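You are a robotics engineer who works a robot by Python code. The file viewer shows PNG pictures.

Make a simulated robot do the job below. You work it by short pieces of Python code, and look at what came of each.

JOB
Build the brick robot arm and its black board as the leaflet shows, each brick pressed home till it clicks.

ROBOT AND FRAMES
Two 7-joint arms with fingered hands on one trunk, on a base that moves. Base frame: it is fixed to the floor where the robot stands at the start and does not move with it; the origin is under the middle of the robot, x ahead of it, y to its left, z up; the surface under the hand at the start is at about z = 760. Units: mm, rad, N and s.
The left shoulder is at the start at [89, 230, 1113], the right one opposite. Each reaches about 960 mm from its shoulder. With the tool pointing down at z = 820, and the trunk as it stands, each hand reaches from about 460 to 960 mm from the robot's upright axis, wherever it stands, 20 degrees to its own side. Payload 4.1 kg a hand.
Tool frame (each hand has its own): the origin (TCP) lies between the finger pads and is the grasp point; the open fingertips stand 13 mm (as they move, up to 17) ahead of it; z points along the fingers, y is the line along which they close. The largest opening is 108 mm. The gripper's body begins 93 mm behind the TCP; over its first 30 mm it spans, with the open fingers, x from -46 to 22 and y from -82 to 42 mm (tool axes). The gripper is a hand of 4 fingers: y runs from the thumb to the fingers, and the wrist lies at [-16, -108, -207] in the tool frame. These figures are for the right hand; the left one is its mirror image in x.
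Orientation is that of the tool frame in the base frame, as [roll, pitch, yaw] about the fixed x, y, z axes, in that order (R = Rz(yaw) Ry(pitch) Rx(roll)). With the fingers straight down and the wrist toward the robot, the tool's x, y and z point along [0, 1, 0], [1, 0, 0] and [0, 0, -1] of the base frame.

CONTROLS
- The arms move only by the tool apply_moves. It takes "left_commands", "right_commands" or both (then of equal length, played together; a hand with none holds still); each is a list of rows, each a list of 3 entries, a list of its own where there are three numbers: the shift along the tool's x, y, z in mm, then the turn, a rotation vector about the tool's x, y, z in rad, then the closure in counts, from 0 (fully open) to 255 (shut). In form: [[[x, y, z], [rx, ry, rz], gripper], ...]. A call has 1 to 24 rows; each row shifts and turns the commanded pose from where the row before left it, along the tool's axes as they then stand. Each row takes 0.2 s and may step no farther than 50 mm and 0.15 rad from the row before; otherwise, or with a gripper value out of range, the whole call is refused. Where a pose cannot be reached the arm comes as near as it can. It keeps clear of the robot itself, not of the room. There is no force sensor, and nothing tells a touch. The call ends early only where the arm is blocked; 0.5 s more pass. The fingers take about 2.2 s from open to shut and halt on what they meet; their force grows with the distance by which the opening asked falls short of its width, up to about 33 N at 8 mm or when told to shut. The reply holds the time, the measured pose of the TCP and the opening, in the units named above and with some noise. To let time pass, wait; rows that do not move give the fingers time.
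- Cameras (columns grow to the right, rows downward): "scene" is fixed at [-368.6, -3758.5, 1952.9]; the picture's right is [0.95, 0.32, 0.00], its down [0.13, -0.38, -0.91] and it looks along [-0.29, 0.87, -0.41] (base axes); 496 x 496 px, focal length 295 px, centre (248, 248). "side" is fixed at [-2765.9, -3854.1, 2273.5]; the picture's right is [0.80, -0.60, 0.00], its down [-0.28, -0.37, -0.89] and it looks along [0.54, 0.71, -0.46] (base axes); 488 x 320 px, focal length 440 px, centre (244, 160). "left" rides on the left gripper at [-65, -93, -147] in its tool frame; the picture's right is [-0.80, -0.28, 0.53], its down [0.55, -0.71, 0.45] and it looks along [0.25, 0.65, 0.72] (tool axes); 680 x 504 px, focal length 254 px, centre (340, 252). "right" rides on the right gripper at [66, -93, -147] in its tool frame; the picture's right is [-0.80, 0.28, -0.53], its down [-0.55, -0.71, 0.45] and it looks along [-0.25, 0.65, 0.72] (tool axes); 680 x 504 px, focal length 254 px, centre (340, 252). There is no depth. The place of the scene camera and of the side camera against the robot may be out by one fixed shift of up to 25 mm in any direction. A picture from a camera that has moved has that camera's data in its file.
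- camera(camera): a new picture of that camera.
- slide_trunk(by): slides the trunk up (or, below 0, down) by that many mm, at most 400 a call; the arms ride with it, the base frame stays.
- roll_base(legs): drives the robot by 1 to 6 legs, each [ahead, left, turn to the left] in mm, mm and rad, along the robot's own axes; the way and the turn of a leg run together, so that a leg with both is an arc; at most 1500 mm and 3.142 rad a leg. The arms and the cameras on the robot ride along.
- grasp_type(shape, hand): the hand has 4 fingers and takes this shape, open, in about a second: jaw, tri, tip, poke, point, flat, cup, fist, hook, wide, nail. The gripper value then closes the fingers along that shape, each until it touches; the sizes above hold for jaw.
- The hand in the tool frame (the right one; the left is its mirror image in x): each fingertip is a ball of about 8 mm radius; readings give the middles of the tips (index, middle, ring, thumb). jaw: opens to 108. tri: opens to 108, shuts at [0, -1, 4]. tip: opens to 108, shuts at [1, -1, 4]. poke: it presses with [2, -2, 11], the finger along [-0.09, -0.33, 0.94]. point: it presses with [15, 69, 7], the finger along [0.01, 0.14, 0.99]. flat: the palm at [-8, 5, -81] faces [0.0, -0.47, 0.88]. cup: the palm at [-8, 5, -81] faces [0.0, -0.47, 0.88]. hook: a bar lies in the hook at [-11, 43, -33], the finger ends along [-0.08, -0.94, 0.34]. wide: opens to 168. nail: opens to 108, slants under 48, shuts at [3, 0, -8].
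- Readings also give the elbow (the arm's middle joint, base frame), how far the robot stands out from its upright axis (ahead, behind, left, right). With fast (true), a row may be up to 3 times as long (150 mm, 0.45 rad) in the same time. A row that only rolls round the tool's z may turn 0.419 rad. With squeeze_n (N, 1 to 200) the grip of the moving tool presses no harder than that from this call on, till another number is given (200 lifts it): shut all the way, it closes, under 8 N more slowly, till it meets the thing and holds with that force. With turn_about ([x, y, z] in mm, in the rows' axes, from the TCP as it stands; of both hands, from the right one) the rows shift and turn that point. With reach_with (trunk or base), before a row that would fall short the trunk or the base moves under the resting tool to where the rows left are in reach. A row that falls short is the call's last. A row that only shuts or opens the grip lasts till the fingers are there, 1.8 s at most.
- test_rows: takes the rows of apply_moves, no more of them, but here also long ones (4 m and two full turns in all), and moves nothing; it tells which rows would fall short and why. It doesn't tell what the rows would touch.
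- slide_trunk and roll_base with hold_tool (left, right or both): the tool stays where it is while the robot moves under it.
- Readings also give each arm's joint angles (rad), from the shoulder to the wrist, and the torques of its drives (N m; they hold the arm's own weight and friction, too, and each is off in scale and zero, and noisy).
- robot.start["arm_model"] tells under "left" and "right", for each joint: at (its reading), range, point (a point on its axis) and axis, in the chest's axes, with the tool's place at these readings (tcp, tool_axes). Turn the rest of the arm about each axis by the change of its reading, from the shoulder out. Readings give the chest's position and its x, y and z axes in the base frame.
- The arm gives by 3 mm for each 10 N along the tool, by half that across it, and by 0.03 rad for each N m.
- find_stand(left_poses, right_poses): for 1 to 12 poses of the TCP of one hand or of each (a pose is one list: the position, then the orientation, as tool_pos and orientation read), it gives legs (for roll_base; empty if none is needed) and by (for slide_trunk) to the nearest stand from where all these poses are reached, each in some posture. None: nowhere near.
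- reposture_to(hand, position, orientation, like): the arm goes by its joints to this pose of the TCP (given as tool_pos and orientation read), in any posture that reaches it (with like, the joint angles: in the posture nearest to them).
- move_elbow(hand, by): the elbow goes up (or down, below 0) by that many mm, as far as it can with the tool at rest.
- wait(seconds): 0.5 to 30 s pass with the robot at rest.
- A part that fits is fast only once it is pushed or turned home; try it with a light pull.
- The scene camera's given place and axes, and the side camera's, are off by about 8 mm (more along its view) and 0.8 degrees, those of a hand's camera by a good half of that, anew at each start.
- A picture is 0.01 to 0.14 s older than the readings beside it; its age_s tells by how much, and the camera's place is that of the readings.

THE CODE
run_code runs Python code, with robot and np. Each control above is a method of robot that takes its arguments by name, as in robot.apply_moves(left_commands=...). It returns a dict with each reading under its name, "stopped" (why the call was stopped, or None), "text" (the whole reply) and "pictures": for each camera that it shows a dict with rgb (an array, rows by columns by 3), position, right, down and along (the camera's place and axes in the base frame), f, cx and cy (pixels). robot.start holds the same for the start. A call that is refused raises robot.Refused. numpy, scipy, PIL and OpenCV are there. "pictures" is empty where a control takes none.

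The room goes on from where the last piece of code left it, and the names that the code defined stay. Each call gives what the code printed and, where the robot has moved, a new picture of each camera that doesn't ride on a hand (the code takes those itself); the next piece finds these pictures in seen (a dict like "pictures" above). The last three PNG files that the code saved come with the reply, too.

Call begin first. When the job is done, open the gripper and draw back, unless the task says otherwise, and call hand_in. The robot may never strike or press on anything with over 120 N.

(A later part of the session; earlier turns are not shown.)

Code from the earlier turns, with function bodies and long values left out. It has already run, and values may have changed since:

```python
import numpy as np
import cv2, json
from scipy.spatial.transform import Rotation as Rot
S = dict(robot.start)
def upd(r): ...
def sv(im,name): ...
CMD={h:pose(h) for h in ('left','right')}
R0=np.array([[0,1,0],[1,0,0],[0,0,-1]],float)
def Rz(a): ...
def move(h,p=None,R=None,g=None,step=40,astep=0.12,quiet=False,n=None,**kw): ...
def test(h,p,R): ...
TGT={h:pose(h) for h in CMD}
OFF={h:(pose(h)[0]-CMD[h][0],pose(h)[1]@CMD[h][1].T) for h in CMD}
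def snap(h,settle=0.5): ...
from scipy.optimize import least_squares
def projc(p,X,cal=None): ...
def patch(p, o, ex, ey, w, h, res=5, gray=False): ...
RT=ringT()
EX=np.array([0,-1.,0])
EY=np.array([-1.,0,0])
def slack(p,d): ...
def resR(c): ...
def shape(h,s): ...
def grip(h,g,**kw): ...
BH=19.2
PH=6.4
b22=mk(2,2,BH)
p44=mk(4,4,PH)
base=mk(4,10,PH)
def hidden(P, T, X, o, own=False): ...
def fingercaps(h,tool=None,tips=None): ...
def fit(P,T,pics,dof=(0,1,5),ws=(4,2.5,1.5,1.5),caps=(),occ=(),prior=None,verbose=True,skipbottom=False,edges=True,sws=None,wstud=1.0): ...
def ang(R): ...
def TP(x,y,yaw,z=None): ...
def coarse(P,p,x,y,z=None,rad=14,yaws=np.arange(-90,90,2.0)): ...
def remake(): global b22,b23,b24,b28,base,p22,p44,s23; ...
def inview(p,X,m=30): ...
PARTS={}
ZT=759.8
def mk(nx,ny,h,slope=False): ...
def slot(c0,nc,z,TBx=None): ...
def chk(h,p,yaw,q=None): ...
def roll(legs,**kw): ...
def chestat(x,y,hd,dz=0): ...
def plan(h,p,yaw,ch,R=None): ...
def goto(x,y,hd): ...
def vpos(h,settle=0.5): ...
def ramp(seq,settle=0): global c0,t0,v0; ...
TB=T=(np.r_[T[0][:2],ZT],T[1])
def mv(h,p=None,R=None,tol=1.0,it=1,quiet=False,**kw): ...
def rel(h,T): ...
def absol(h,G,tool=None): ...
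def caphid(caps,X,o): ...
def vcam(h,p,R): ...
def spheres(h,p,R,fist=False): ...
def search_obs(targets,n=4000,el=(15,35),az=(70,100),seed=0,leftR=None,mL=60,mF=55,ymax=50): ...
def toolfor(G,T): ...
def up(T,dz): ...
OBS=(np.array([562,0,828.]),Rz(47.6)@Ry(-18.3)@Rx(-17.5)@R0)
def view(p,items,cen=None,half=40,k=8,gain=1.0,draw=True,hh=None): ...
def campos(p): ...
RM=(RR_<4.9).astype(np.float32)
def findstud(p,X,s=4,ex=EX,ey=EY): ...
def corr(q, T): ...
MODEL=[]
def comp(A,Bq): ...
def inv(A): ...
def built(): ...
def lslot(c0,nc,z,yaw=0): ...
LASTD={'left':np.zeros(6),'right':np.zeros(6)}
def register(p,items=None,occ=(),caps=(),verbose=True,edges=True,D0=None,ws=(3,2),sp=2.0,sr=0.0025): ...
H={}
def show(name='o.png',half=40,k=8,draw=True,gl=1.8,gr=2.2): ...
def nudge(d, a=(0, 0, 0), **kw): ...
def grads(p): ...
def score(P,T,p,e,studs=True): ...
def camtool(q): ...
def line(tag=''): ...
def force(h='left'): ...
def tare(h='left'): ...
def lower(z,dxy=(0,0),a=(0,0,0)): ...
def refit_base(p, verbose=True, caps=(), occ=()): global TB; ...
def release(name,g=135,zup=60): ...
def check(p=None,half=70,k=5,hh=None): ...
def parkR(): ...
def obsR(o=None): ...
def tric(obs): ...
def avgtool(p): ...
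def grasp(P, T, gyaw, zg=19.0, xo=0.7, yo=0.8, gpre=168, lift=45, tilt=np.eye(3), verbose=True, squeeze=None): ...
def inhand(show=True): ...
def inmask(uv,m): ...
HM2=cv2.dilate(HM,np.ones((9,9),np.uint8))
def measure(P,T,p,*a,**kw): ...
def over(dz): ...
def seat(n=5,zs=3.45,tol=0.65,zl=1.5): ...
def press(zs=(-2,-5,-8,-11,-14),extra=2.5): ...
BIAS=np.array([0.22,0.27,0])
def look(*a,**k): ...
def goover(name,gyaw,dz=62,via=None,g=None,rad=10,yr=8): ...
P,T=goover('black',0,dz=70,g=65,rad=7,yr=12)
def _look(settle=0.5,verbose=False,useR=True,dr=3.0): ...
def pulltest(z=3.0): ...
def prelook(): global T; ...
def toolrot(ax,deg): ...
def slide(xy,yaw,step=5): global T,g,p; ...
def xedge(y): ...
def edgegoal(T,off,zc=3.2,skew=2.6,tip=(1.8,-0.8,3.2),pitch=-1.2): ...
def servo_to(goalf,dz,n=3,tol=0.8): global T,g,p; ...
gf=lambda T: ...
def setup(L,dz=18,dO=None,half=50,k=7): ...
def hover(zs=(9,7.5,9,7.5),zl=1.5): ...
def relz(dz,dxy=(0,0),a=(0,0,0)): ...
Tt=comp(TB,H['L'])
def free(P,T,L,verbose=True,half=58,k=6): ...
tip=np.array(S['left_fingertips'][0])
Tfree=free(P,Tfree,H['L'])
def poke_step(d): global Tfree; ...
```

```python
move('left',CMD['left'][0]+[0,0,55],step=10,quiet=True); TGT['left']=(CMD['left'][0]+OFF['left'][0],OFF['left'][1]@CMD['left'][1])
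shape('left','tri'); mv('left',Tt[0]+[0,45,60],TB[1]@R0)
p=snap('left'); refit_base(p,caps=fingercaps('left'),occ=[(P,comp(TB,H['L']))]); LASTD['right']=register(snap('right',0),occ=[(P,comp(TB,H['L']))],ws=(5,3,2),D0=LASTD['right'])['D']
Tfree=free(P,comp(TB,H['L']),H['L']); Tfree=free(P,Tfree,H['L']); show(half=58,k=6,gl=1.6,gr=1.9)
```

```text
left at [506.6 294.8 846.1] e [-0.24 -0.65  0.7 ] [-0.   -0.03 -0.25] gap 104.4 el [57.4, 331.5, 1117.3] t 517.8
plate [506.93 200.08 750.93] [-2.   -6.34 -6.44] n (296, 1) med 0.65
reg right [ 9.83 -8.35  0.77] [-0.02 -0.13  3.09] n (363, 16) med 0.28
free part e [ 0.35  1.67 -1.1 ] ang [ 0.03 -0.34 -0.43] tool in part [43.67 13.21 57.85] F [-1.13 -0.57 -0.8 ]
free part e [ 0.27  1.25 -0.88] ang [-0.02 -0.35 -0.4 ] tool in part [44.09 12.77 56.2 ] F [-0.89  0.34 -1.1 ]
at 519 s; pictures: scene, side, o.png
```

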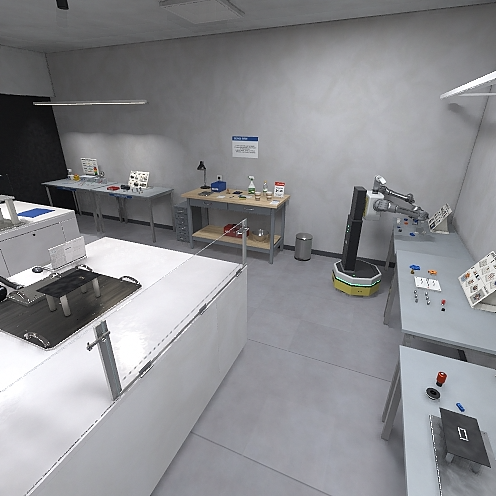

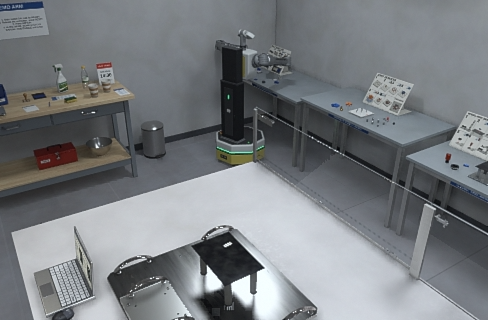

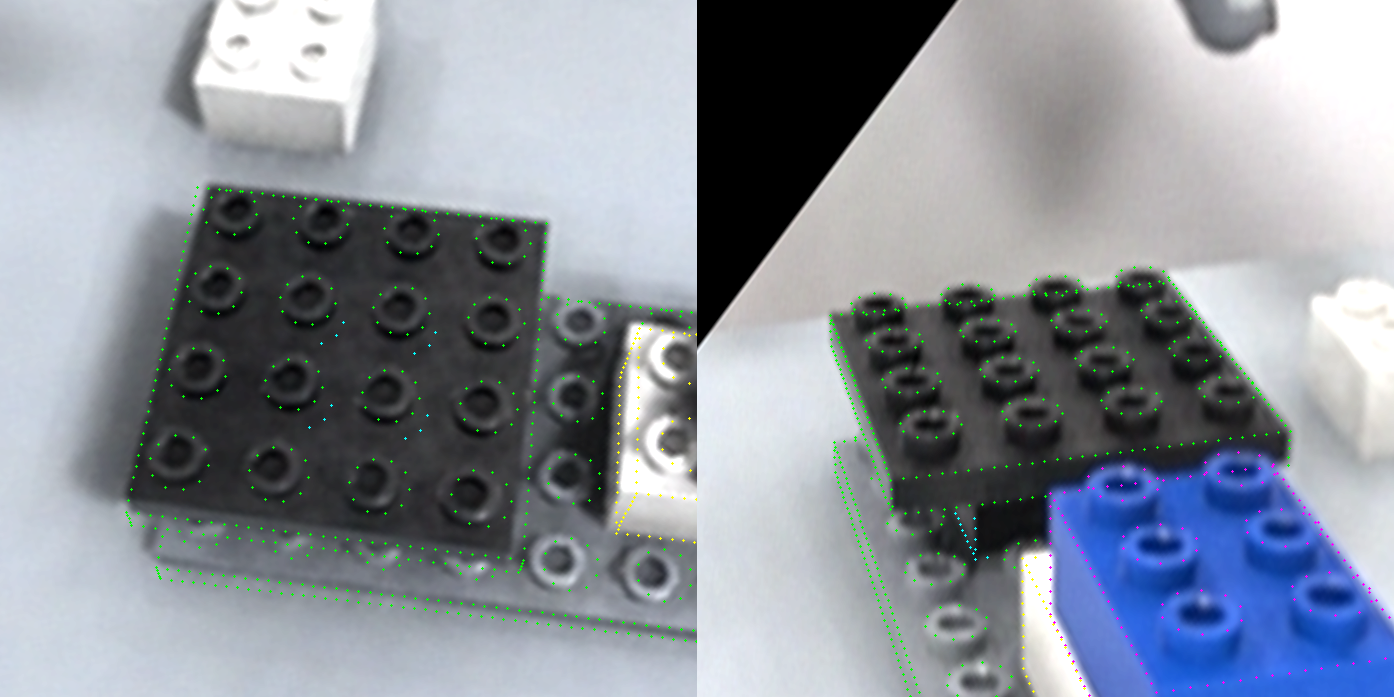

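```python
def refit_base(p,caps=(),extra=(),rad=12,yr=7,verbose=True):
    global TB
    parts=[(base,(np.zeros(3),np.eye(3)))]+[(Pk,Tk) for n,Pk,Tk in MODEL]+list(extra)
    items=[(Pk,comp(TB,Tk)) for Pk,Tk in parts]; o=campos(p); lev={}
    for k,(Pk,Tk) in enumerate(parts):
        t,R=items[k]; X=t+Pk['studs']@R.T; ok=~caphid([(c,r+3) for c,r in caps],X,o)
        if p['cam']=='left': ok&=~inmask(projc(p,X),HM2)
        for j,(Q,TQ) in enumerate(items):
            if j!=k:
                for dx,dy in((0,0),(4,0),(-4,0),(0,4),(0,-4)): ok&=~hidden(Q,TQ,X+R@[dx,dy,0.05],o)
                ok&=~(((((X-TQ[0])@TQ[1])@Q['N'].T-Q['D'])<0).all(1))
        for s in (Tk[0]+Pk['studs']@Tk[1].T)[ok]: lev.setdefault(round(s[2],1),[]).append(s)
    W=110; maps={}
    for z in lev:
        im=patch(p,np.r_[TB[0][:2],ZT+z],EX,EY,W,W,5,True); maps[z]=np.nan_to_num(cv2.matchTemplate(im,RT,cv2.TM_CCOEFF_NORMED,mask=RM),nan=0,posinf=0,neginf=0).clip(-1,1)
    d=np.arange(-rad,rad+.1,0.5); DX,DY=np.meshgrid(d,d,indexing='ij'); best=(-9,); y0=ang(TB[1])[2]; n=sum(len(v) for v in lev.values())
    for yw in y0+np.arange(-yr,yr+.1,0.5):
        sc=0
        for z,st in lev.items():
            m=maps[z]; c=(m.shape[0]-1)/2
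            for s in np.array(st)@Rz(yw).T: sc=sc+cv2.remap(m,(c-(DY+s[1])*5).astype(np.float32),(c-(DX+s[0])*5).astype(np.float32),cv2.INTER_LINEAR)/n
        i=np.unravel_index(sc.argmax(),sc.shape)
        if sc[i]>best[0]: best=(float(sc[i]),TB[0][0]+DX[i],TB[0][1]+DY[i],yw)
    TB=TP(*best[1:]); items=[(Pk,comp(TB,Tk)) for Pk,Tk in parts]
    q=register(p,items=items,verbose=False,sp=2,sr=0.004,ws=(3,2),caps=caps); D=q['D']; dR=Rot.from_rotvec(D[3:]).as_matrix()
    t=p['position']+dR.T@(TB[0]-q['position']); R=dR.T@TB[1]
    TB=(np.r_[t[:2],ZT],Rz(ang(R)[2]))
    if verbose: print('plate coarse',np.array(best),'studs',n,'->',t,ang(R),'n',q['n'],'med',round(q['med'],2))
refit_base(p,caps=fingercaps('left'),extra=[(P,H['L'])])
LASTD['right']=register(snap('right',0),occ=[(P,comp(TB,H['L']))],ws=(5,3,2))['D']
Tfree=free(P,comp(TB,H['L']),H['L']); Tfree=free(P,Tfree,H['L']); show(half=58,k=6,gl=1.6,gr=1.9)
```

```text
Traceback (most recent call last):
  File "code87", line 30, in <module>
    refit_base(p,caps=fingercaps('left'),extra=[(P,H['L'])])
    ~~~~~~~~~~^^^^^^^^^^^^^^^^^^^^^^^^^^^^^^^^^^^^^^^^^^^^^^
  File "code87", line 7, in refit_base
    t,R=items[k]; X=t+Pk['studs']@R.T; ok=~caphid([(c,r+3) for c,r in caps],X,o)
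                                  ^^^
AttributeError: 'tuple' object has no attribute 'T'
at 519 s; pictures: none, as the robot has not moved
```

```python
def refit_base(p,caps=(),extra=(),rad=12,yr=7,verbose=True):
    global TB
    parts=[(base,(np.zeros(3),np.eye(3)))]+[(Pk,Tk) for n,Pk,Tk in MODEL]+list(extra)
    items=[(Pk,comp(TB,Tk)) for Pk,Tk in parts]; o=campos(p); lev={}
    for k,(Pk,Tk) in enumerate(parts):
        t,R=items[k][1]; X=t+Pk['studs']@R.T; ok=~caphid([(c,r+3) for c,r in caps],X,o)
        if p['cam']=='left': ok&=~inmask(projc(p,X),HM2)
        for j,(Q,TQ) in enumerate(items):
            if j!=k:
                for dx,dy in((0,0),(4,0),(-4,0),(0,4),(0,-4)): ok&=~hidden(Q,TQ,X+R@[dx,dy,0.05],o)
                ok&=~(((((X-TQ[0])@TQ[1])@Q['N'].T-Q['D'])<0).all(1))
        for s in (Tk[0]+Pk['studs']@Tk[1].T)[ok]: lev.setdefault(round(s[2],1),[]).append(s)
    W=110; maps={}
    for z in lev:
        im=patch(p,np.r_[TB[0][:2],ZT+z],EX,EY,W,W,5,True); maps[z]=np.nan_to_num(cv2.matchTemplate(im,RT,cv2.TM_CCOEFF_NORMED,mask=RM),nan=0,posinf=0,neginf=0).clip(-1,1)
    d=np.arange(-rad,rad+.1,0.5); DX,DY=np.meshgrid(d,d,indexing='ij'); best=(-9,); y0=ang(TB[1])[2]; n=sum(len(v) for v in lev.values())
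    for yw in y0+np.arange(-yr,yr+.1,0.5):
        sc=0
        for z,st in lev.items():
            m=maps[z]; c=(m.shape[0]-1)/2
            for s in np.array(st)@Rz(yw).T: sc=sc+cv2.remap(m,(c-(DY+s[1])*5).astype(np.float32),(c-(DX+s[0])*5).astype(np.float32),cv2.INTER_LINEAR)/n
        i=np.unravel_index(sc.argmax(),sc.shape)
        if sc[i]>best[0]: best=(float(sc[i]),TB[0][0]+DX[i],TB[0][1]+DY[i],yw)
    TB=TP(*best[1:]); items=[(Pk,comp(TB,Tk)) for Pk,Tk in parts]
    q=register(p,items=items,verbose=False,sp=2,sr=0.004,ws=(3,2),caps=caps); D=q['D']; dR=Rot.from_rotvec(D[3:]).as_matrix()
    t=p['position']+dR.T@(TB[0]-q['position']); R=dR.T@TB[1]
    TB=(np.r_[t[:2],ZT],Rz(ang(R)[2]))
    if verbose: print('plate coarse',np.array(best),'studs',n,'->',t,ang(R),'n',q['n'],'med',round(q['med'],2))
refit_base(p,caps=fingercaps('left'),extra=[(P,H['L'])])
LASTD['right']=register(snap('right',0),occ=[(P,comp(TB,H['L']))],ws=(5,3,2))['D']
Tfree=free(P,comp(TB,H['L']),H['L']); Tfree=free(P,Tfree,H['L']); show(half=58,k=6,gl=1.6,gr=1.9)
```

```text
plate coarse [  0.78 507.93 203.08  -9.44] studs 33 -> [507.89 203.01 760.01] [-0.08  0.15 -9.63] n (447, 31) med 0.26
reg right [-1.65  0.29  0.79] [-0.   -0.08 -0.12] n (363, 16) med 0.28
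free part e [-0.05 -0.33 -0.04] ang [ 0.    0.17 -0.32] tool in part [40.59 16.4  60.06] F [-0.23 -0.15 -0.76]
free part e [-0.06 -0.31 -0.13] ang [-0.09  0.15 -0.32] tool in part [40.48 16.41 60.21] F [ 0.03 -0.33 -0.94]
at 520 s; pictures: scene, side, o.png
```

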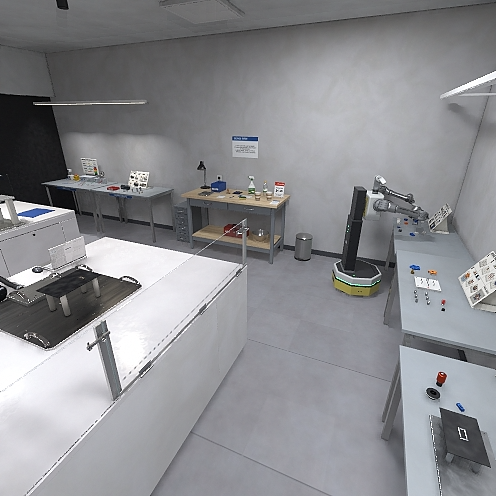

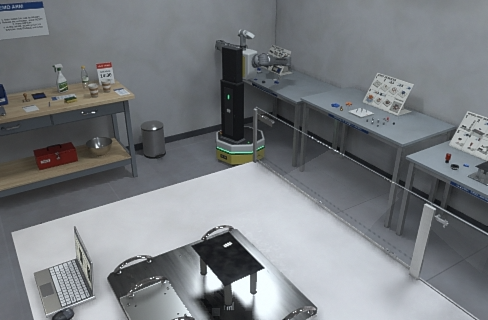

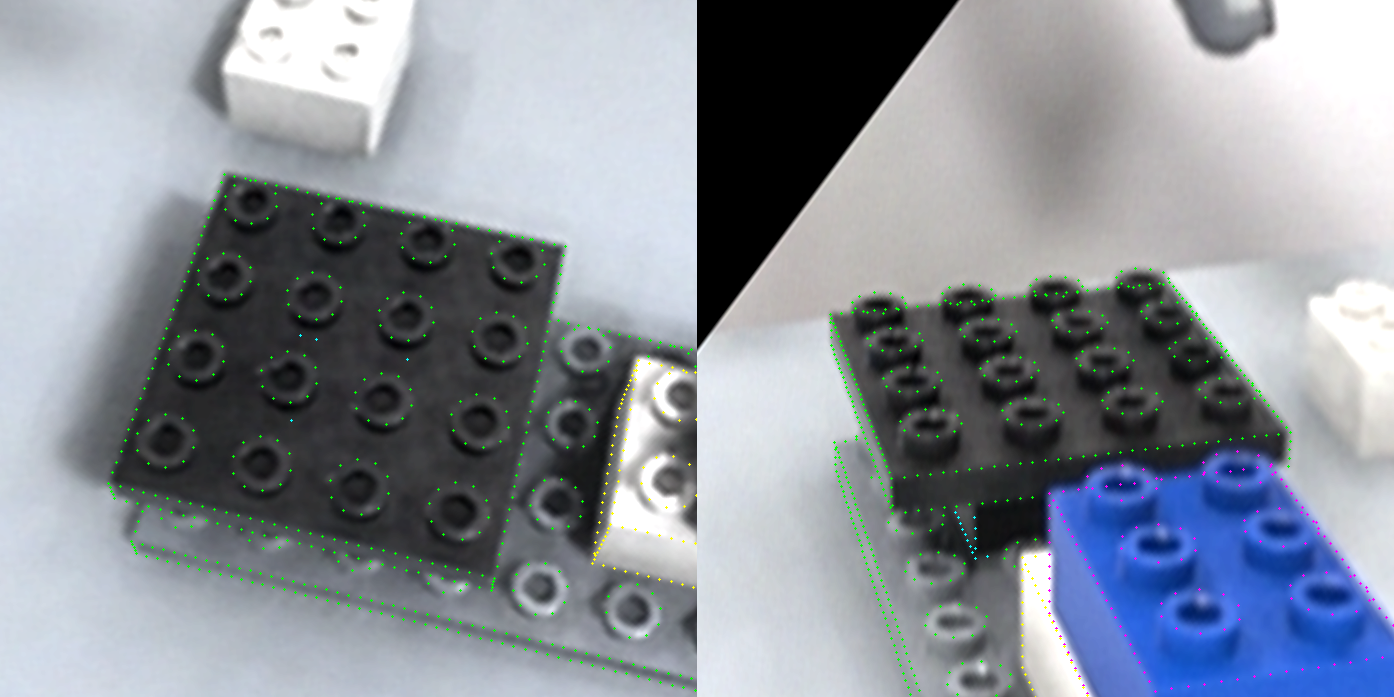

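```python
MODEL.append(('black',p44,H['L']))
def parkR():
    z=max(900,TGT['right'][0][2]+20); mv('right',[520,-80,z],OBS[1],quiet=True); mv('right',[520,-450,940],Rz(25)@R0)
def safez(): return ZT+max(Tk[0][2]+Pk['h'] for n,Pk,Tk in MODEL)+65
def goover(name,gyaw,dz=62,g=135,rad=7,yr=8):
    P,T=PARTS[name]; yw=ang(T[1])[2]; Rg=Rz(yw+gyaw)@R0; z=max(850,safez())
    if TGT['left'][0][2]<z-5: mv('left',np.r_[TGT['left'][0][:2],z],quiet=True)
    mv('left',np.r_[T[0][:2],z],Rg,quiet=True,g=g); mv('left',T[0]+[0,0,dz],Rg,step=20)
    p=snap('left'); T,sc=coarse(P,p,T[0][0],T[0][1],rad=rad,yaws=yw+np.arange(-yr,yr+1,1.5)); print('coarse',T[0],ang(T[1]),round(sc,2))
    T=fit(P,T,[p],caps=fingercaps('left',camtool(p))); PARTS[name]=(P,T); print(S['left_joint angles'])
    sv(view(p,[(P,T)],half=max(45,int(P['b']+20)),k=5,gain=1.3),'o.png'); return P,T
parkR()
P,T=goover('orange',0)
```

```text
right at [ 514.2 -448.   941.9] e [-5.8  2.   1.9] [ 0.19 -0.27  0.22] gap 0.4 el [241.7, -801.6, 1174.7] t 524.3
left at [396.5 126.  819.4] e [ 3.4   1.33 -2.4 ] [-0.04  0.08  0.02] gap 51.6 el [52.5, 331.7, 1054.4] t 528.4
coarse [394.1  124.47 759.8 ] [ 0.    0.   28.02] 0.75
fit [394.46 124.71 759.8 ] rpy [ 0.    0.   28.63] n [(113, 3)] med 0.34 sd [0.08 0.07 0.   0.   0.   0.34]
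[0.895, 1.246, -1.18, 2.299, 0.607, -1.414, 1.646]
at 529 s; pictures: scene, side, o.png
```

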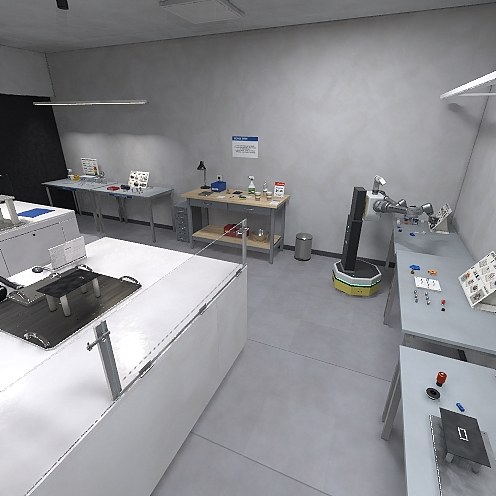

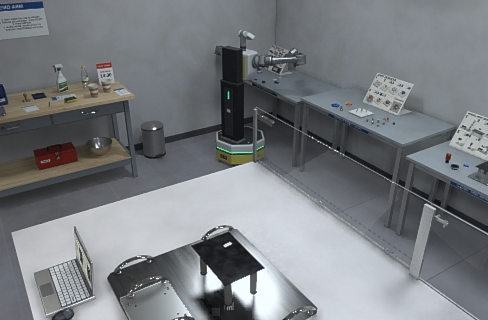

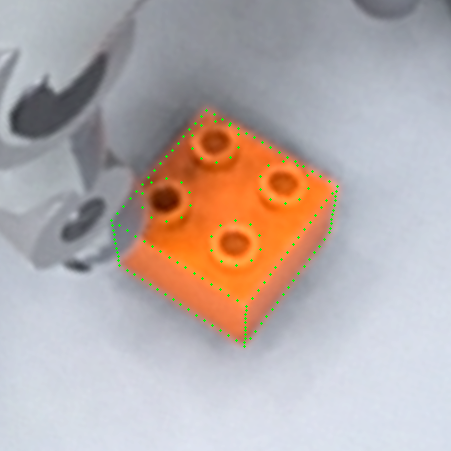

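```python
def lift_to(z): 
    if TGT['left'][0][2]<z: mv('left',np.r_[TGT['left'][0][:2],z],quiet=True,step=25)
grasp(P,T,0,zg=19.3); lift_to(safez()+10)
Z1=PH+BH+PH
setup(lslot(1,2,Z1,0),dO=[-5,0,Z1+3])
```

```text
pre-grasp err [ 1.99 -1.76  1.44] [ 0.03  0.02 -0.03]
pre-grasp err [ 0.48 -0.1  -0.04] [ 0.02 -0.06  0.28]
gap 23.4 [[-9.2, 21.7, 3.8], [10.3, 20.1, 4.0], [25.9, -7.0, -67.0], [1.0, -21.3, 2.0]]
fit [395.3  125.34 803.32] rpy [-0.34  0.24 27.71] n [(77, 2)] med 0.19 sd [0.28 0.33 0.55 0.58 0.77 0.39]
G [ 0.67  0.91 19.48] [-0.22  0.24 -0.86] gap 22.6 [[-8.8, 20.1, 3.4], [7.6, 21.3, 3.7], [27.5, -5.3, -69.6], [1.0, -21.3, 2.0]]
left at [514.4 251.3 861.5] e [-0.43  1.55  0.23] [0.07 0.33 0.02] gap 22.2 el [66.0, 328.4, 1090.0] t 540.4
right at [556.8   1.3 864.4] e [-0.2  1.3  1.4] [-0.27 -0.    0.13] gap 0.4 el [398.2, -430.0, 1025.6] t 544.9
left at [513.4 250.1 826.8] e [-1.43  0.35 -2.47] [ 0.07 -0.03  0.31] gap 22.3 el [67.5, 330.8, 1073.6] t 546.3
reg right [-2.04 -0.8   0.48] [ 0.09 -0.16 -0.11] n (454, 24) med 0.33
reg left [-1.57 -0.33 -0.24] [-0.06 -0.3  -0.11] n (454, 19) med 0.35
fit [513.47 249.65 808.08] rpy [  0.11   0.49 -11.58] n [(77, 2)] med 0.4 sd [0.28 0.14 0.29 0.49 0.66 0.39]
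reg right [-1.87 -0.84  0.64] [ 0.07 -0.13 -0.09] n (463, 25) med 0.31
depth -0.25 [0.69 0.71 0.75 0.79 0.87 0.95 1.05 1.13 1.2  1.25 1.27 1.27 1.24 1.18 1.11 1.02 0.93 0.85 0.8  0.77 0.75 0.73 0.7  0.69 0.67]
fit [513.47 249.58 808.25] rpy [ -0.15   0.25 -11.27] n [(78, 2), (92, 3)] med 0.3 sd [0.13 0.11 0.16 0.49 0.32 0.3 ]
 e [-2.55 -1.41 16.52] ang [ 0.12  0.34 -1.6 ] aim None G [-0.05  0.04 19.18] sc 1.24 gap 22.3 t 548.4
at 548 s; pictures: scene, side, o.png
```

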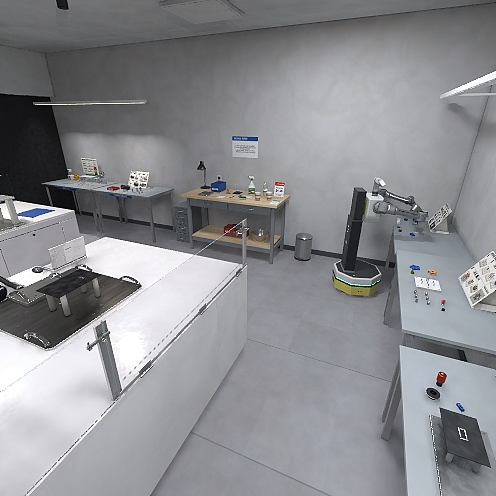

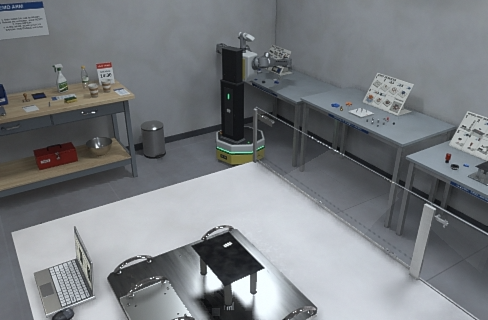

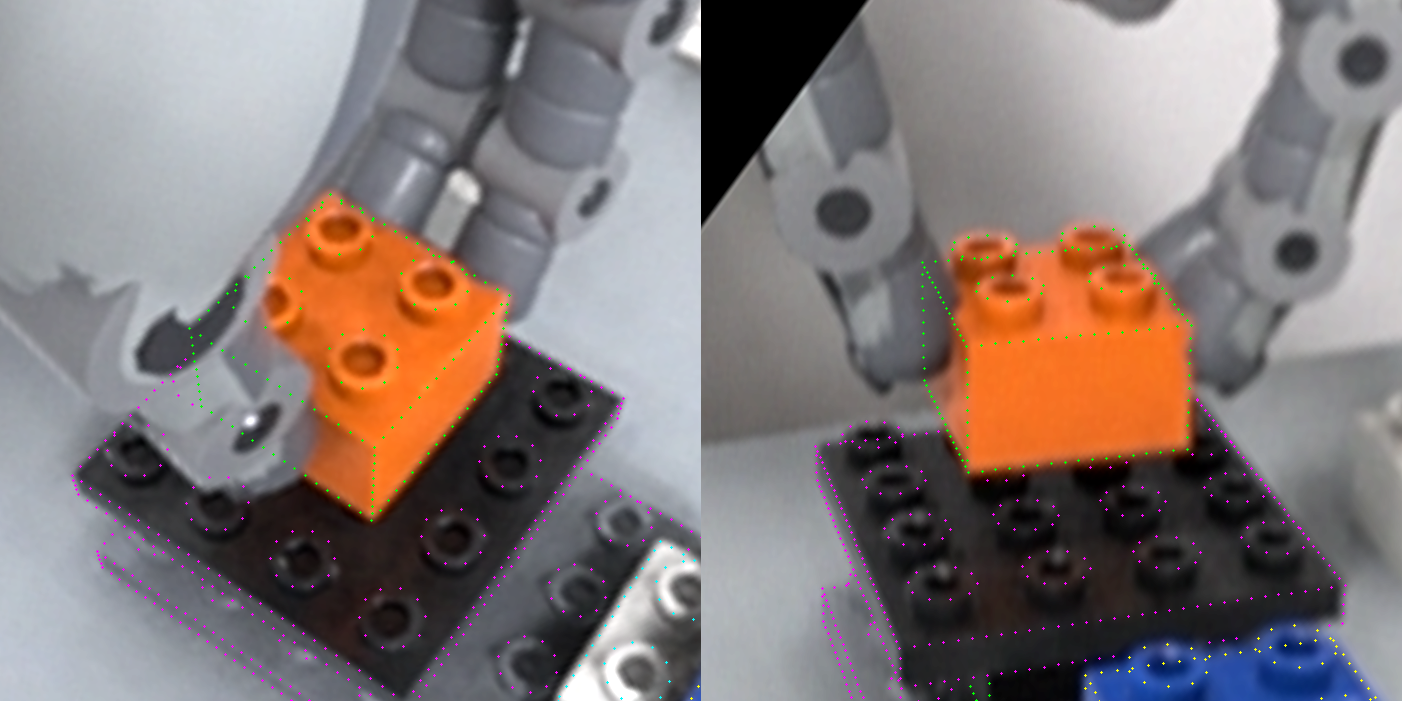

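```python
hover(); ok=seat(4); print('seated',ok)
if ok: print(press(extra=4))
show(half=50,k=7,gl=1.3,gr=1.6)
```

```text
start e [-2.44 -0.78 16.31] ang [-0.11  0.55 -0.17] aim [-2.44 -0.78 16.31] G [ 0.59  0.2  19.49] sc 1.26 gap 22.5 t 548.9
 e [-0.01 -0.13 10.17] ang [ 1.37 -0.4   0.35] aim [-0.   -0.08  9.73] G [ 0.61 -0.01 18.94] sc 1.26 gap 22.9 t 550.1
 e [ 0.67 -0.35  8.14] ang [ 0.4  -0.4   0.62] aim [ 0.3  -0.16  7.79] G [ 0.87  0.08 18.98] sc 1.26 gap 23.0 t 551.4
 e [0.41 0.35 9.77] ang [ 0.38 -0.48  0.06] aim [0.18 0.16 9.34] G [ 0.84 -0.05 18.87] sc 1.27 gap 22.7 t 553.4
 e [-0.27 -0.25  8.67] ang [-0.    0.1   0.38] aim [-0.12 -0.11  8.03] G [ 0.78 -0.23 18.89] sc 1.27 gap 22.8 t 554.6
 e [ 0.11 -0.2   7.08] ang [ 0.07 -0.03  0.06] aim [0. 0. 6.] G [ 0.86 -0.03 19.  ] sc 1.27 gap 22.8 t 555.8
 e [-0.32 -0.53  3.35] ang [ 0.14 -0.04 -1.04] aim [-0.05  0.09  1.5 ] G [ 0.54 -0.1  18.8 ] sc 1.28 gap 22.7 t 557.0
     F [1.49 0.82 2.04]
seated True
 e [ 0.   -0.83  3.17] ang [ 0.1  -0.37 -1.61] aim [-0.05  0.09 -2.  ] G [ 0.31 -1.17 17.82] sc 1.17 gap 22.7 t 558.2
     F [-1.77  0.66  7.39]
 e [-0.12 -0.46  2.64] ang [ 0.57 -0.15 -1.23] aim [-0.05  0.09 -5.  ] G [ 0.68 -0.34 18.36] sc 1.25 gap 22.8 t 559.4
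     F [-2.93  0.42 10.92]
 e [-0.16 -0.49 -0.05] ang [ 0.24 -0.53 -1.29] aim [-0.05  0.09 -8.  ] G [ 0.64 -0.54 18.12] sc 1.26 gap 23.2 t 560.6
     F [-0.97  0.79 12.03]
 e [ 0.09 -0.65  0.19] ang [ 0.23 -1.6  -1.59] aim [ -0.05   0.09 -12.  ] G [ 0.54 -0.83 17.86] sc 1.21 gap 23.1 t 561.9
     F [-0.35  2.26 17.2 ]
True
at 562 s; pictures: scene, side, o.png
```

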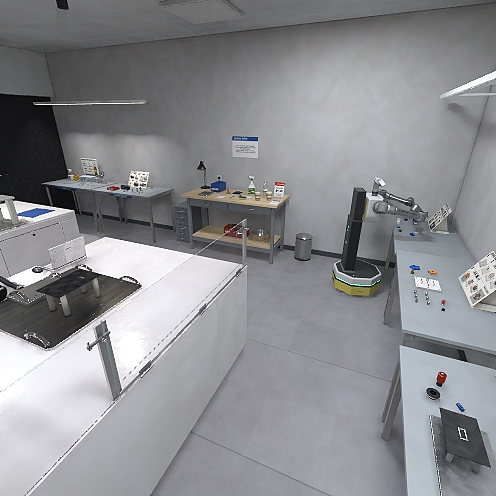

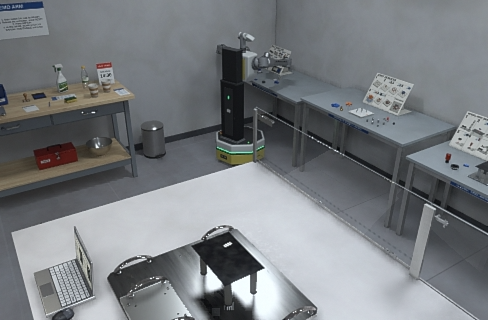

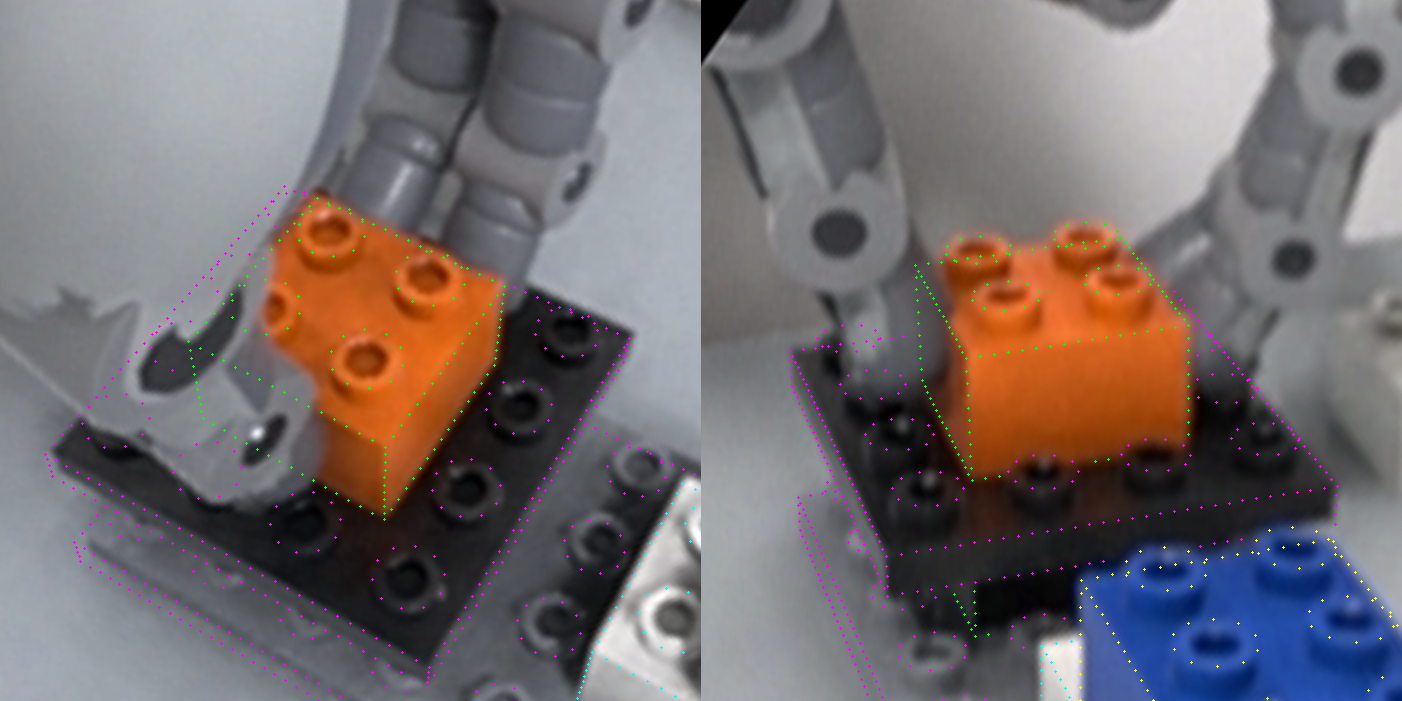

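```python
def register(p,items=None,occ=(),caps=(),verbose=True,edges=True,D0=None,ws=(3,2,1.5),sp=2.0,sr=0.003):
    items=items or built(); D=np.zeros(6) if D0 is None else D0.copy(); q=slack(p,D); arm=TB[0]-p['position']
    for w in ws:
        M=[measure(Pk,Tk,q,w,caps,list(occ)+[it for j,it in enumerate(items) if j!=k],sw=int(np.ceil(w)),edges=edges,skipbottom=True,th=0.6) for k,(Pk,Tk) in enumerate(items)]
        def res(d):
            qq=slack(p,d); out=[(d[:3]+np.cross(d[3:],arm))/sp,d[3:]/[sr,sr,0.03]]
            for (Pk,(t,R)),(EM,SM) in zip(items,M):
                if len(EM): out.append(((projc(qq,t+EM[:,:3]@R.T)-EM[:,3:5])*EM[:,5:7]).sum(1)*EM[:,7]/0.8)
                if len(SM): out.append((projc(qq,t+SM[:,:3]@R.T)-SM[:,3:5]).ravel()/0.2)
            return np.concatenate(out)
        s=least_squares(res,D,loss='soft_l1' if w==ws[0] else 'cauchy',x_scale=[1,1,1,.005,.005,.005]); D=s.x; q=slack(p,D)
    q['D']=D; q['n']=(sum(len(a) for a,b in M),sum(len(b) for a,b in M)); q['med']=float(np.median(np.abs(s.fun)))
    if verbose: print('reg',p['cam'],D[:3],np.degrees(D[3:]),'n',q['n'],'med',round(q['med'],2))
    return q
def fold():
    # move the plate's planar pose by what the left picture's registration found, keeping the right registration consistent
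    global TB
    q=H['qs'][0]; D=q['D']; dR=Rot.from_rotvec(D[3:]).as_matrix(); c0=q['position']-D[:3]
    t=c0+dR.T@(TB[0]-q['position']); yw=ang(dR.T@TB[1])[2]
    Tn=TP(*(TB[0][:2]+0.6*(t[:2]-TB[0][:2])),ang(TB[1])[2]+0.7*(yw-ang(TB[1])[2])); W=comp(Tn,inv(TB)); TB=Tn
    if len(H['qs'])>1:
        qr=H['qs'][1]; Dr=qr['D']; c0=qr['position']-Dr[:3]
        LASTD['right']=np.r_[W[0]+W[1]@qr['position']-c0,Rot.from_matrix(W[1]@Rot.from_rotvec(Dr[3:]).as_matrix()).as_rotvec()]
FOLD=[True]
def look(*a,**k):
    if FOLD[0] and 'qs' in H and not H.get('folded'): fold()
    _look(*a,**k); H['e']=H['e']-BIAS; H['folded']=False; return H['e'],H['ea']
def pulltest(z=3.0):
    lower(-2.5); fold(); H['folded']=True; D0=LASTD['right'].copy(); G0=H['G']; LASTD['right'][2]-=z+0.7; LASTD['left']=-np.array([0,0,z+0.7,0,0,0]); lower(z); D=H['qs'][1]['D']-D0
    c=TB[0]+TB[1]@H['L'][0]; mvd=-(D[:3]+np.cross(D[3:],c-campos(H['qs'][1])))
    print('   plate moved with the part by',mvd,'n',H['qs'][1]['n'],[round(q['med'],2) for q in H['qs']]); LASTD['right']=D0; LASTD['left']=np.zeros(6); H['G']=G0; H['folded']=True
def release(name,g=135,zup=60):
    lower(-1.5); fold(); H['folded']=True; grip('left',g); upd(robot.wait(seconds=0.5)); MODEL.append((name,H['P'],H['L']))
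    move('left',CMD['left'][0]+[0,0,zup],step=15,quiet=True); TGT['left']=(CMD['left'][0]+OFF['left'][0],OFF['left'][1]@CMD['left'][1])
    mv('left',[TB[0][0]-5,285,max(safez(),TGT['left'][0][2])],quiet=True)
    p=snap('left'); refit_base(p,caps=fingercaps('left'),rad=7,yr=5); return p
def check(p=None,half=90,k=4,hh=70,last=2):
    p=p or snap('left'); caps=fingercaps('left'); qL=register(p,caps=caps,verbose=False); pR=snap('right',0)
    qR=register(pR,caps=caps,D0=LASTD['right'],verbose=False,ws=(5,3,2,1.5)); LASTD['right']=qR['D']; it=built(); print('meds',round(qL['med'],2),round(qR['med'],2))
    for i,(n,Pk,Tk) in enumerate(MODEL):
        if i<len(MODEL)-last: continue
        T0=comp(TB,Tk); T=fit(Pk,T0,[qL,qR],dof=range(6),caps=caps,occ=[x for j,x in enumerate(it) if j!=i+1 and j>0],ws=(2,1.5),prior=[1,1,2,2,2,2],verbose=False,skipbottom=True)
        print(n,TB[1].T@(T[0]-T0[0]),np.degrees(Rot.from_matrix(T[1]@T0[1].T).as_rotvec()))
    cen=TB[0]+[0,0,10+0.5*max(Tk[0][2] for n,Pk,Tk in MODEL)]
    sv(np.hstack([view(q,it[::-1],cen=cen,half=half,k=k,gain=g,draw=False,hh=hh) for q,g in((qL,1.3),(qR,1.6))]),'chk.png')
look(verbose=True); look(); line(); pulltest(); p=release('orange'); check(p)
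```

```text
reg left [-0.38  1.29 -2.15] [-0.06  0.05 -0.68] n (388, 18) med 0.62
fit [516.8  249.95 790.94] rpy [  0.17  -0.2  -11.04] n [(76, 2)] med 0.22 sd [0.29 0.12 0.32 0.41 0.67 0.36]
reg right [-3.16 -0.37  0.17] [-0.01 -0.37  0.14] n (433, 18) med 0.25
depth -2.0 [0.78 0.82 0.85 0.87 0.88 0.86 0.85 0.82 0.76 0.7  0.64 0.58 0.54 0.5  0.46 0.44 0.41 0.4  0.38 0.38 0.37 0.37 0.39 0.41 0.43]
fit [514.87 249.64 792.74] rpy [  0.09  -0.24 -10.68] n [(76, 2), (78, 0)] med 0.46 sd [0.24 0.12 0.28 0.41 0.68 0.34]
 e [-0.51 -1.36  1.07] ang [ 0.16  0.53 -1.79] aim [ -0.05   0.09 -12.  ] G [-0.15 -2.48 15.84] sc 0.81 gap 23.7 t 562.9
 e [-0.75 -1.24  0.91] ang [ 0.22  2.1  -1.49] aim [-0.05  0.09 -2.5 ] G [-0.15 -2.49 16.87] sc 0.8 gap 23.4 t 564.2
     F [-0.12 -0.64  3.09]
 e [-0.38 -0.45 -0.06] ang [ 0.24 -0.15 -1.13] aim [-0.05  0.09  3.  ] G [ 0.38 -0.49 18.69] sc 1.24 gap 22.9 t 565.4
     F [-1.59 -0.4   0.56]
   plate moved with the part by [-0.61  1.22  5.04] n (436, 20) [0.29, 0.29]
 e [-0.09 -0.83  0.39] ang [ 0.52 -0.42 -2.2 ] aim [-0.05  0.09 -1.5 ] G [ 0.08 -0.98 18.43] sc 1.09 gap 22.8 t 566.6
     F [ 1.44 -0.37  0.55]
plate coarse [  0.73 508.17 204.48 -11.08] studs 31 -> [507.81 204.7  760.96] [  0.08   0.16 -10.79] n (535, 26) med 0.31
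meds 0.22 0.28
black [ 0.02 -0.05 -0.06] [ 0.06  0.18 -0.24]
orange [ 0.32  0.72 -0.02] [ 0.82 -1.14 -0.1 ]
at 571 s; pictures: scene, side, chk.png
```

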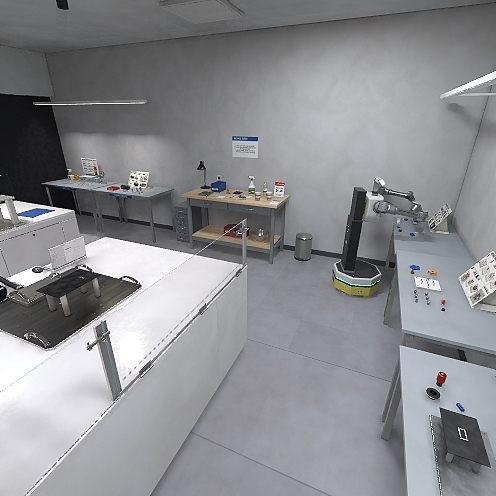

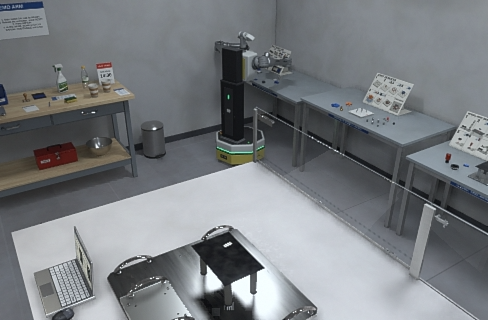

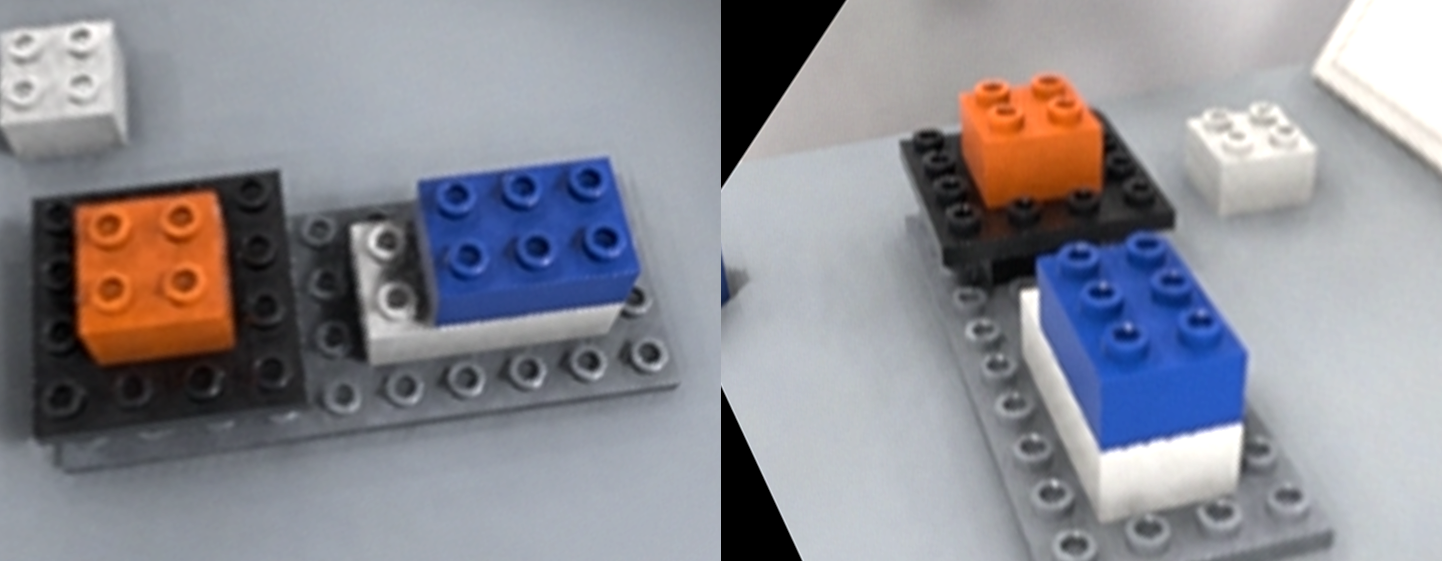

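```python
parkR()
PARTS['white2']=(b22,TP(324,256,12))
r=test('left',[324,256,790],Rz(12)@R0)
P,T=goover('white2',0,rad=9,yr=12); print(S['left_elbow'])
```

```text
right at [ 521.2 -451.3  943.4] e [ 1.2 -1.3  3.4] [ 0.29 -0.09 -0.07] gap 0.4 el [241.0, -806.0, 1156.9] t 574.5
every row is in reach
left fingertips at the last pose, as now bent (base frame): [[359.0, 253.0, 786.0], [355.0, 271.0, 786.0], [311.0, 280.0, 849.0], [291.0, 251.0, 787.0]]
left at [324.6 255.4 823. ] e [ 0.6 -0.6  1.2] [ 0.35 -0.25  0.27] gap 51.6 el [-94.8, 352.1, 1139.1] t 578.3
coarse [326.2 255.8 759.8] [ 0.  0. 15.] 0.73
fit [326.25 255.82 759.8 ] rpy [ 0.    0.   15.59] n [(114, 4)] med 0.24 sd [0.06 0.07 0.   0.   0.   0.31]
[0.632, 1.702, -1.045, 2.274, 0.724, -0.773, 1.215]
[-94.8, 352.1, 1139.1]
at 579 s; pictures: scene, side, o.png
```

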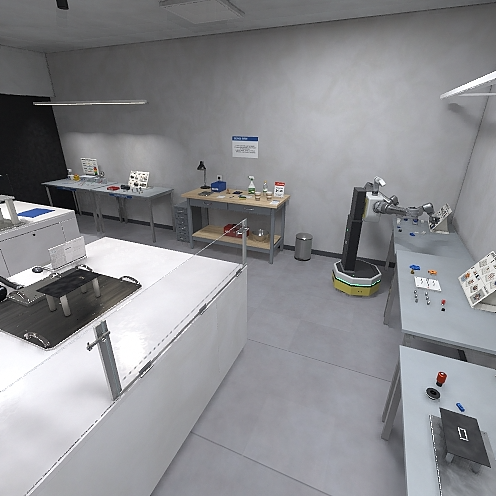

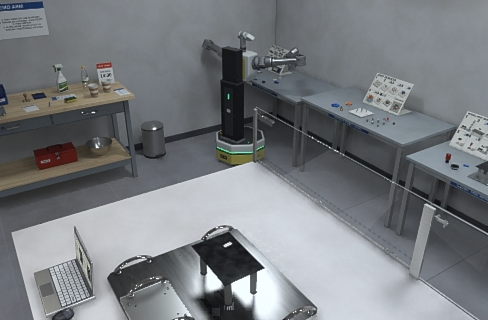

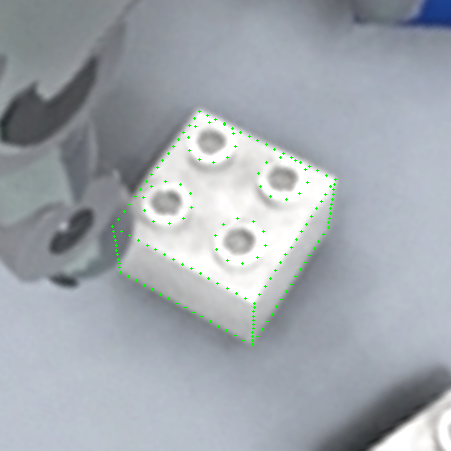

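```python
def setup(L,dz=18,dO=None,half=50,k=7):
    H['L']=L; pt,Rt_=toolfor(H['G'],comp(TB,L)); mv('left',np.r_[pt[:2],max(TGT['left'][0][2],pt[2]+45)],Rt_,quiet=True)
    dO=np.array([-5,0,L[0][2]-3] if dO is None else dO,float); obsR((OBS[0]+dO,OBS[1])); over(dz)
    LASTD['right']=np.zeros(6); q=register(snap('right',1.0),occ=[(H['P'],absol('left',H['G']))],caps=fingercaps('left'),ws=(5,3,2)); LASTD['right']=q['D']
    look(verbose=True); look(); line(); show(half=half,k=k,gl=1.2,gr=1.5)
grasp(P,T,0,zg=17); lift_to(safez()+15)
setup(lslot(6,2,PH+2*BH,0),dO=[-5,0,30])
```

```text
pre-grasp err [ 0.15 -0.84  2.11] [ 0.02 -0.12  0.87]
pre-grasp err [ 1.15  0.86 -0.81] [0.   0.04 0.33]
pre-grasp err [ 2.2   0.17 -0.58] [-0.02  0.05 -0.75]
pre-grasp err [-1.78  0.18  0.69] [-0.    0.13  0.03]
pre-grasp err [0.64 0.18 0.41] [-0.    0.09  0.35]
gap 24.9 [[-7.6, 20.5, 3.7], [8.9, 21.2, 4.5], [27.1, -5.6, -70.6], [1.2, -20.2, 2.5]]
fit [325.87 254.49 804.95] rpy [-0.55  0.28 15.65] n [(79, 2)] med 0.2 sd [0.33 0.27 0.52 0.45 0.58 0.33]
G [ 0.1   0.74 17.21] [-0.58  0.15  0.67] gap 24.4 [[-8.8, 22.0, 4.1], [8.9, 21.2, 4.5], [27.1, -5.6, -70.6], [1.2, -20.2, 2.5]]
right at [558.6   1.7 857.2] e [ 1.6  1.7 -0.8] [-0.26  0.08 -0.01] gap 0.4 el [395.1, -430.5, 1010.6] t 597.4
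left at [501.2 174.5 840.3] e [0.21 1.35 0.49] [ 0.04 -0.31 -0.11] gap 24.3 el [70.3, 327.8, 1061.9] t 599.0
reg right [ 0.66  0.21 -1.14] [-0.02 -0.16 -0.05] n (417, 17) med 0.29
reg left [ 1.58 -1.83 -1.45] [ 0.47 -0.27  0.17] n (326, 14) med 0.26
fit [502.3  174.29 823.39] rpy [  0.64  -0.15 -11.79] n [(79, 2)] med 0.43 sd [0.35 0.16 0.43 0.63 0.62 0.39]
reg right [ 0.7   0.13 -1.15] [-0.01 -0.15 -0.05] n (413, 17) med 0.29
depth 0.5 [0.74 0.78 0.81 0.84 0.85 0.87 0.89 0.93 1.01 1.09 1.17 1.24 1.3  1.34 1.35 1.34 1.29 1.22 1.13 1.04 0.95 0.87 0.8  0.75 0.72]
fit [502.43 174.41 823.33] rpy [  1.73  -0.27 -11.49] n [(78, 2), (94, 3)] med 0.37 sd [0.13 0.11 0.13 0.42 0.31 0.28]
 e [ 0.17  0.96 18.64] ang [ 1.6  -0.41 -0.68] aim None G [-0.02  0.38 17.15] sc 1.36 gap 24.3 t 601.1
at 601 s; pictures: scene, side, o.png
```

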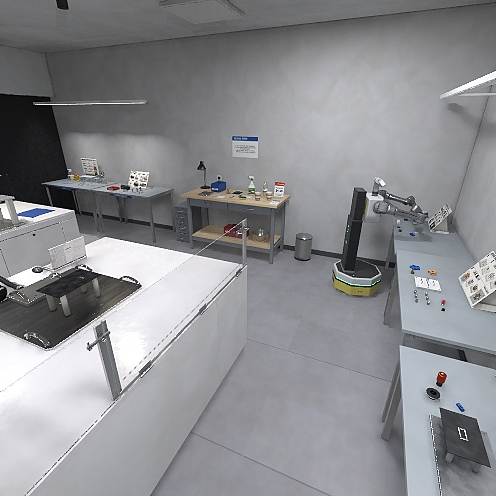

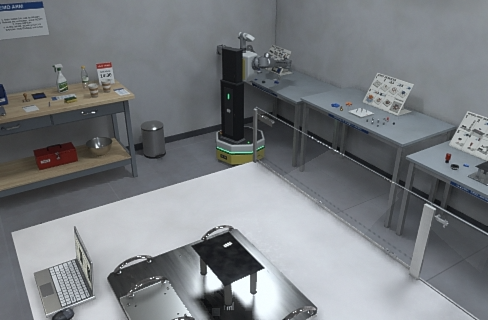

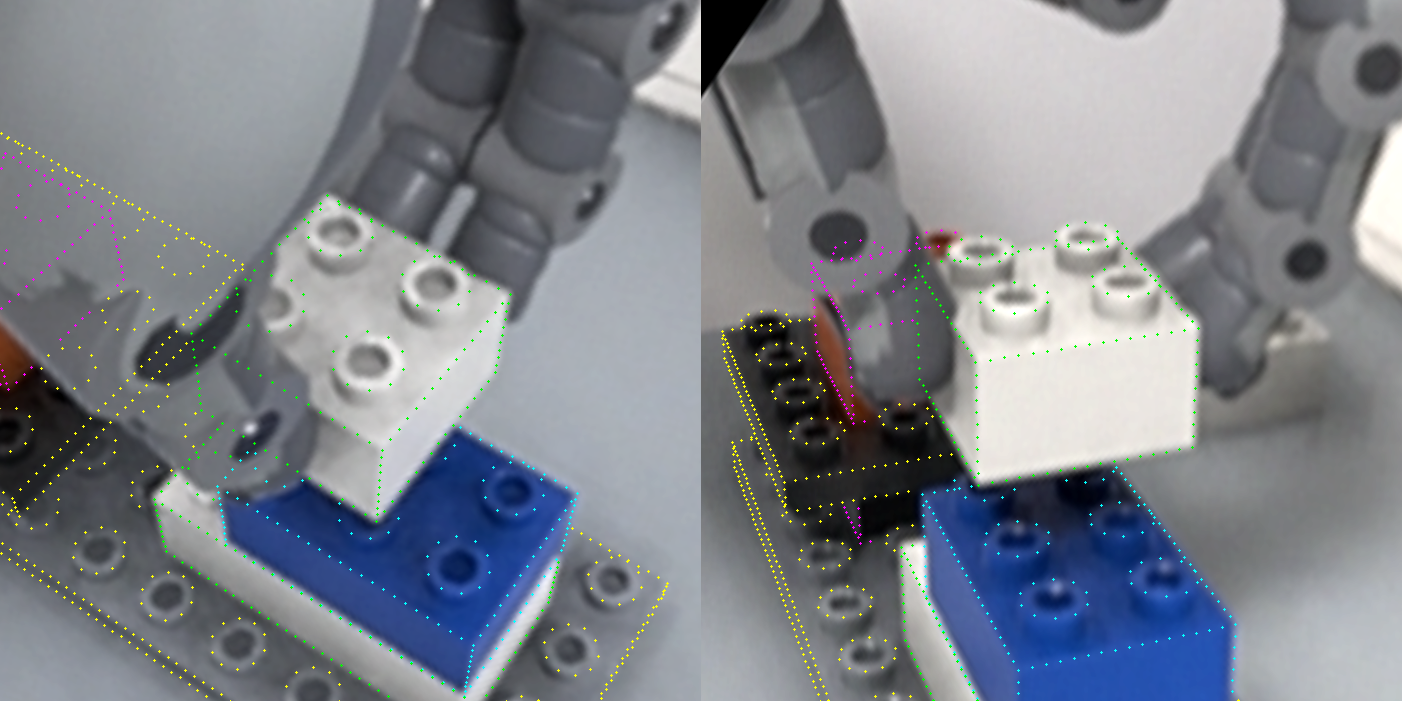

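```python
hover(); ok=seat(4); print('seated',ok)
if ok: print(press(extra=3))
show(half=50,k=7,gl=1.2,gr=1.5)
```

```text
start e [ 0.18  0.99 18.62] ang [ 1.6  -0.37 -0.69] aim [ 0.18  0.99 18.62] G [ 0.01  0.4  17.23] sc 1.36 gap 24.3 t 601.6
 e [-0.22 -1.05  8.59] ang [-0.42  0.18 -0.65] aim [-0.14 -0.66  8.74] G [-0.29  0.35 17.31] sc 1.35 gap 23.9 t 602.8
 e [-1.34 -0.4   7.2 ] ang [-0.11 -0.32 -0.13] aim [-0.6  -0.18  7.36] G [-0.25  0.28 17.29] sc 1.36 gap 24.0 t 604.0
 e [0.23 0.54 8.42] ang [ 0.19  0.18 -0.22] aim [0.1  0.24 8.74] G [-0.27  0.2  17.22] sc 1.32 gap 24.0 t 605.2
 e [-0.48 -0.09  7.01] ang [ 0.27  0.15 -0.2 ] aim [-0.22 -0.04  7.28] G [-0.25  0.18 17.23] sc 1.33 gap 24.0 t 606.4
 e [-0.27 -0.23  5.63] ang [ 0.11  0.17 -0.14] aim [0. 0. 6.] G [-0.28  0.19 17.25] sc 1.31 gap 24.0 t 607.6
 e [-0.31 -0.5   3.02] ang [0.13 0.04 0.54] aim [0.12 0.1  1.5 ] G [ 0.45 -0.08 17.05] sc 1.32 gap 24.2 t 608.8
     F [-1.99 -0.14  3.47]
seated True
 e [-0.37 -0.58  2.65] ang [-0.27  0.05  0.48] aim [ 0.12  0.1  -2.  ] G [-0.2  -0.18 16.51] sc 1.3 gap 24.1 t 610.0
     F [-3.21  0.16  8.66]
 e [-0.17 -0.52 -0.  ] ang [ 0.2  -0.66  0.3 ] aim [ 0.12  0.1  -5.  ] G [ 0.1   0.03 16.66] sc 1.3 gap 24.3 t 611.2
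     F [-1.2  -1.3   7.89]
 e [-0.22 -0.49 -0.1 ] ang [ 0.66 -0.42  0.18] aim [ 0.12  0.1  -8.  ] G [ 0.14 -0.18 16.23] sc 1.32 gap 24.4 t 612.5
     F [-0.64 -1.51 12.22]
True
at 612 s; pictures: scene, side, o.png
```

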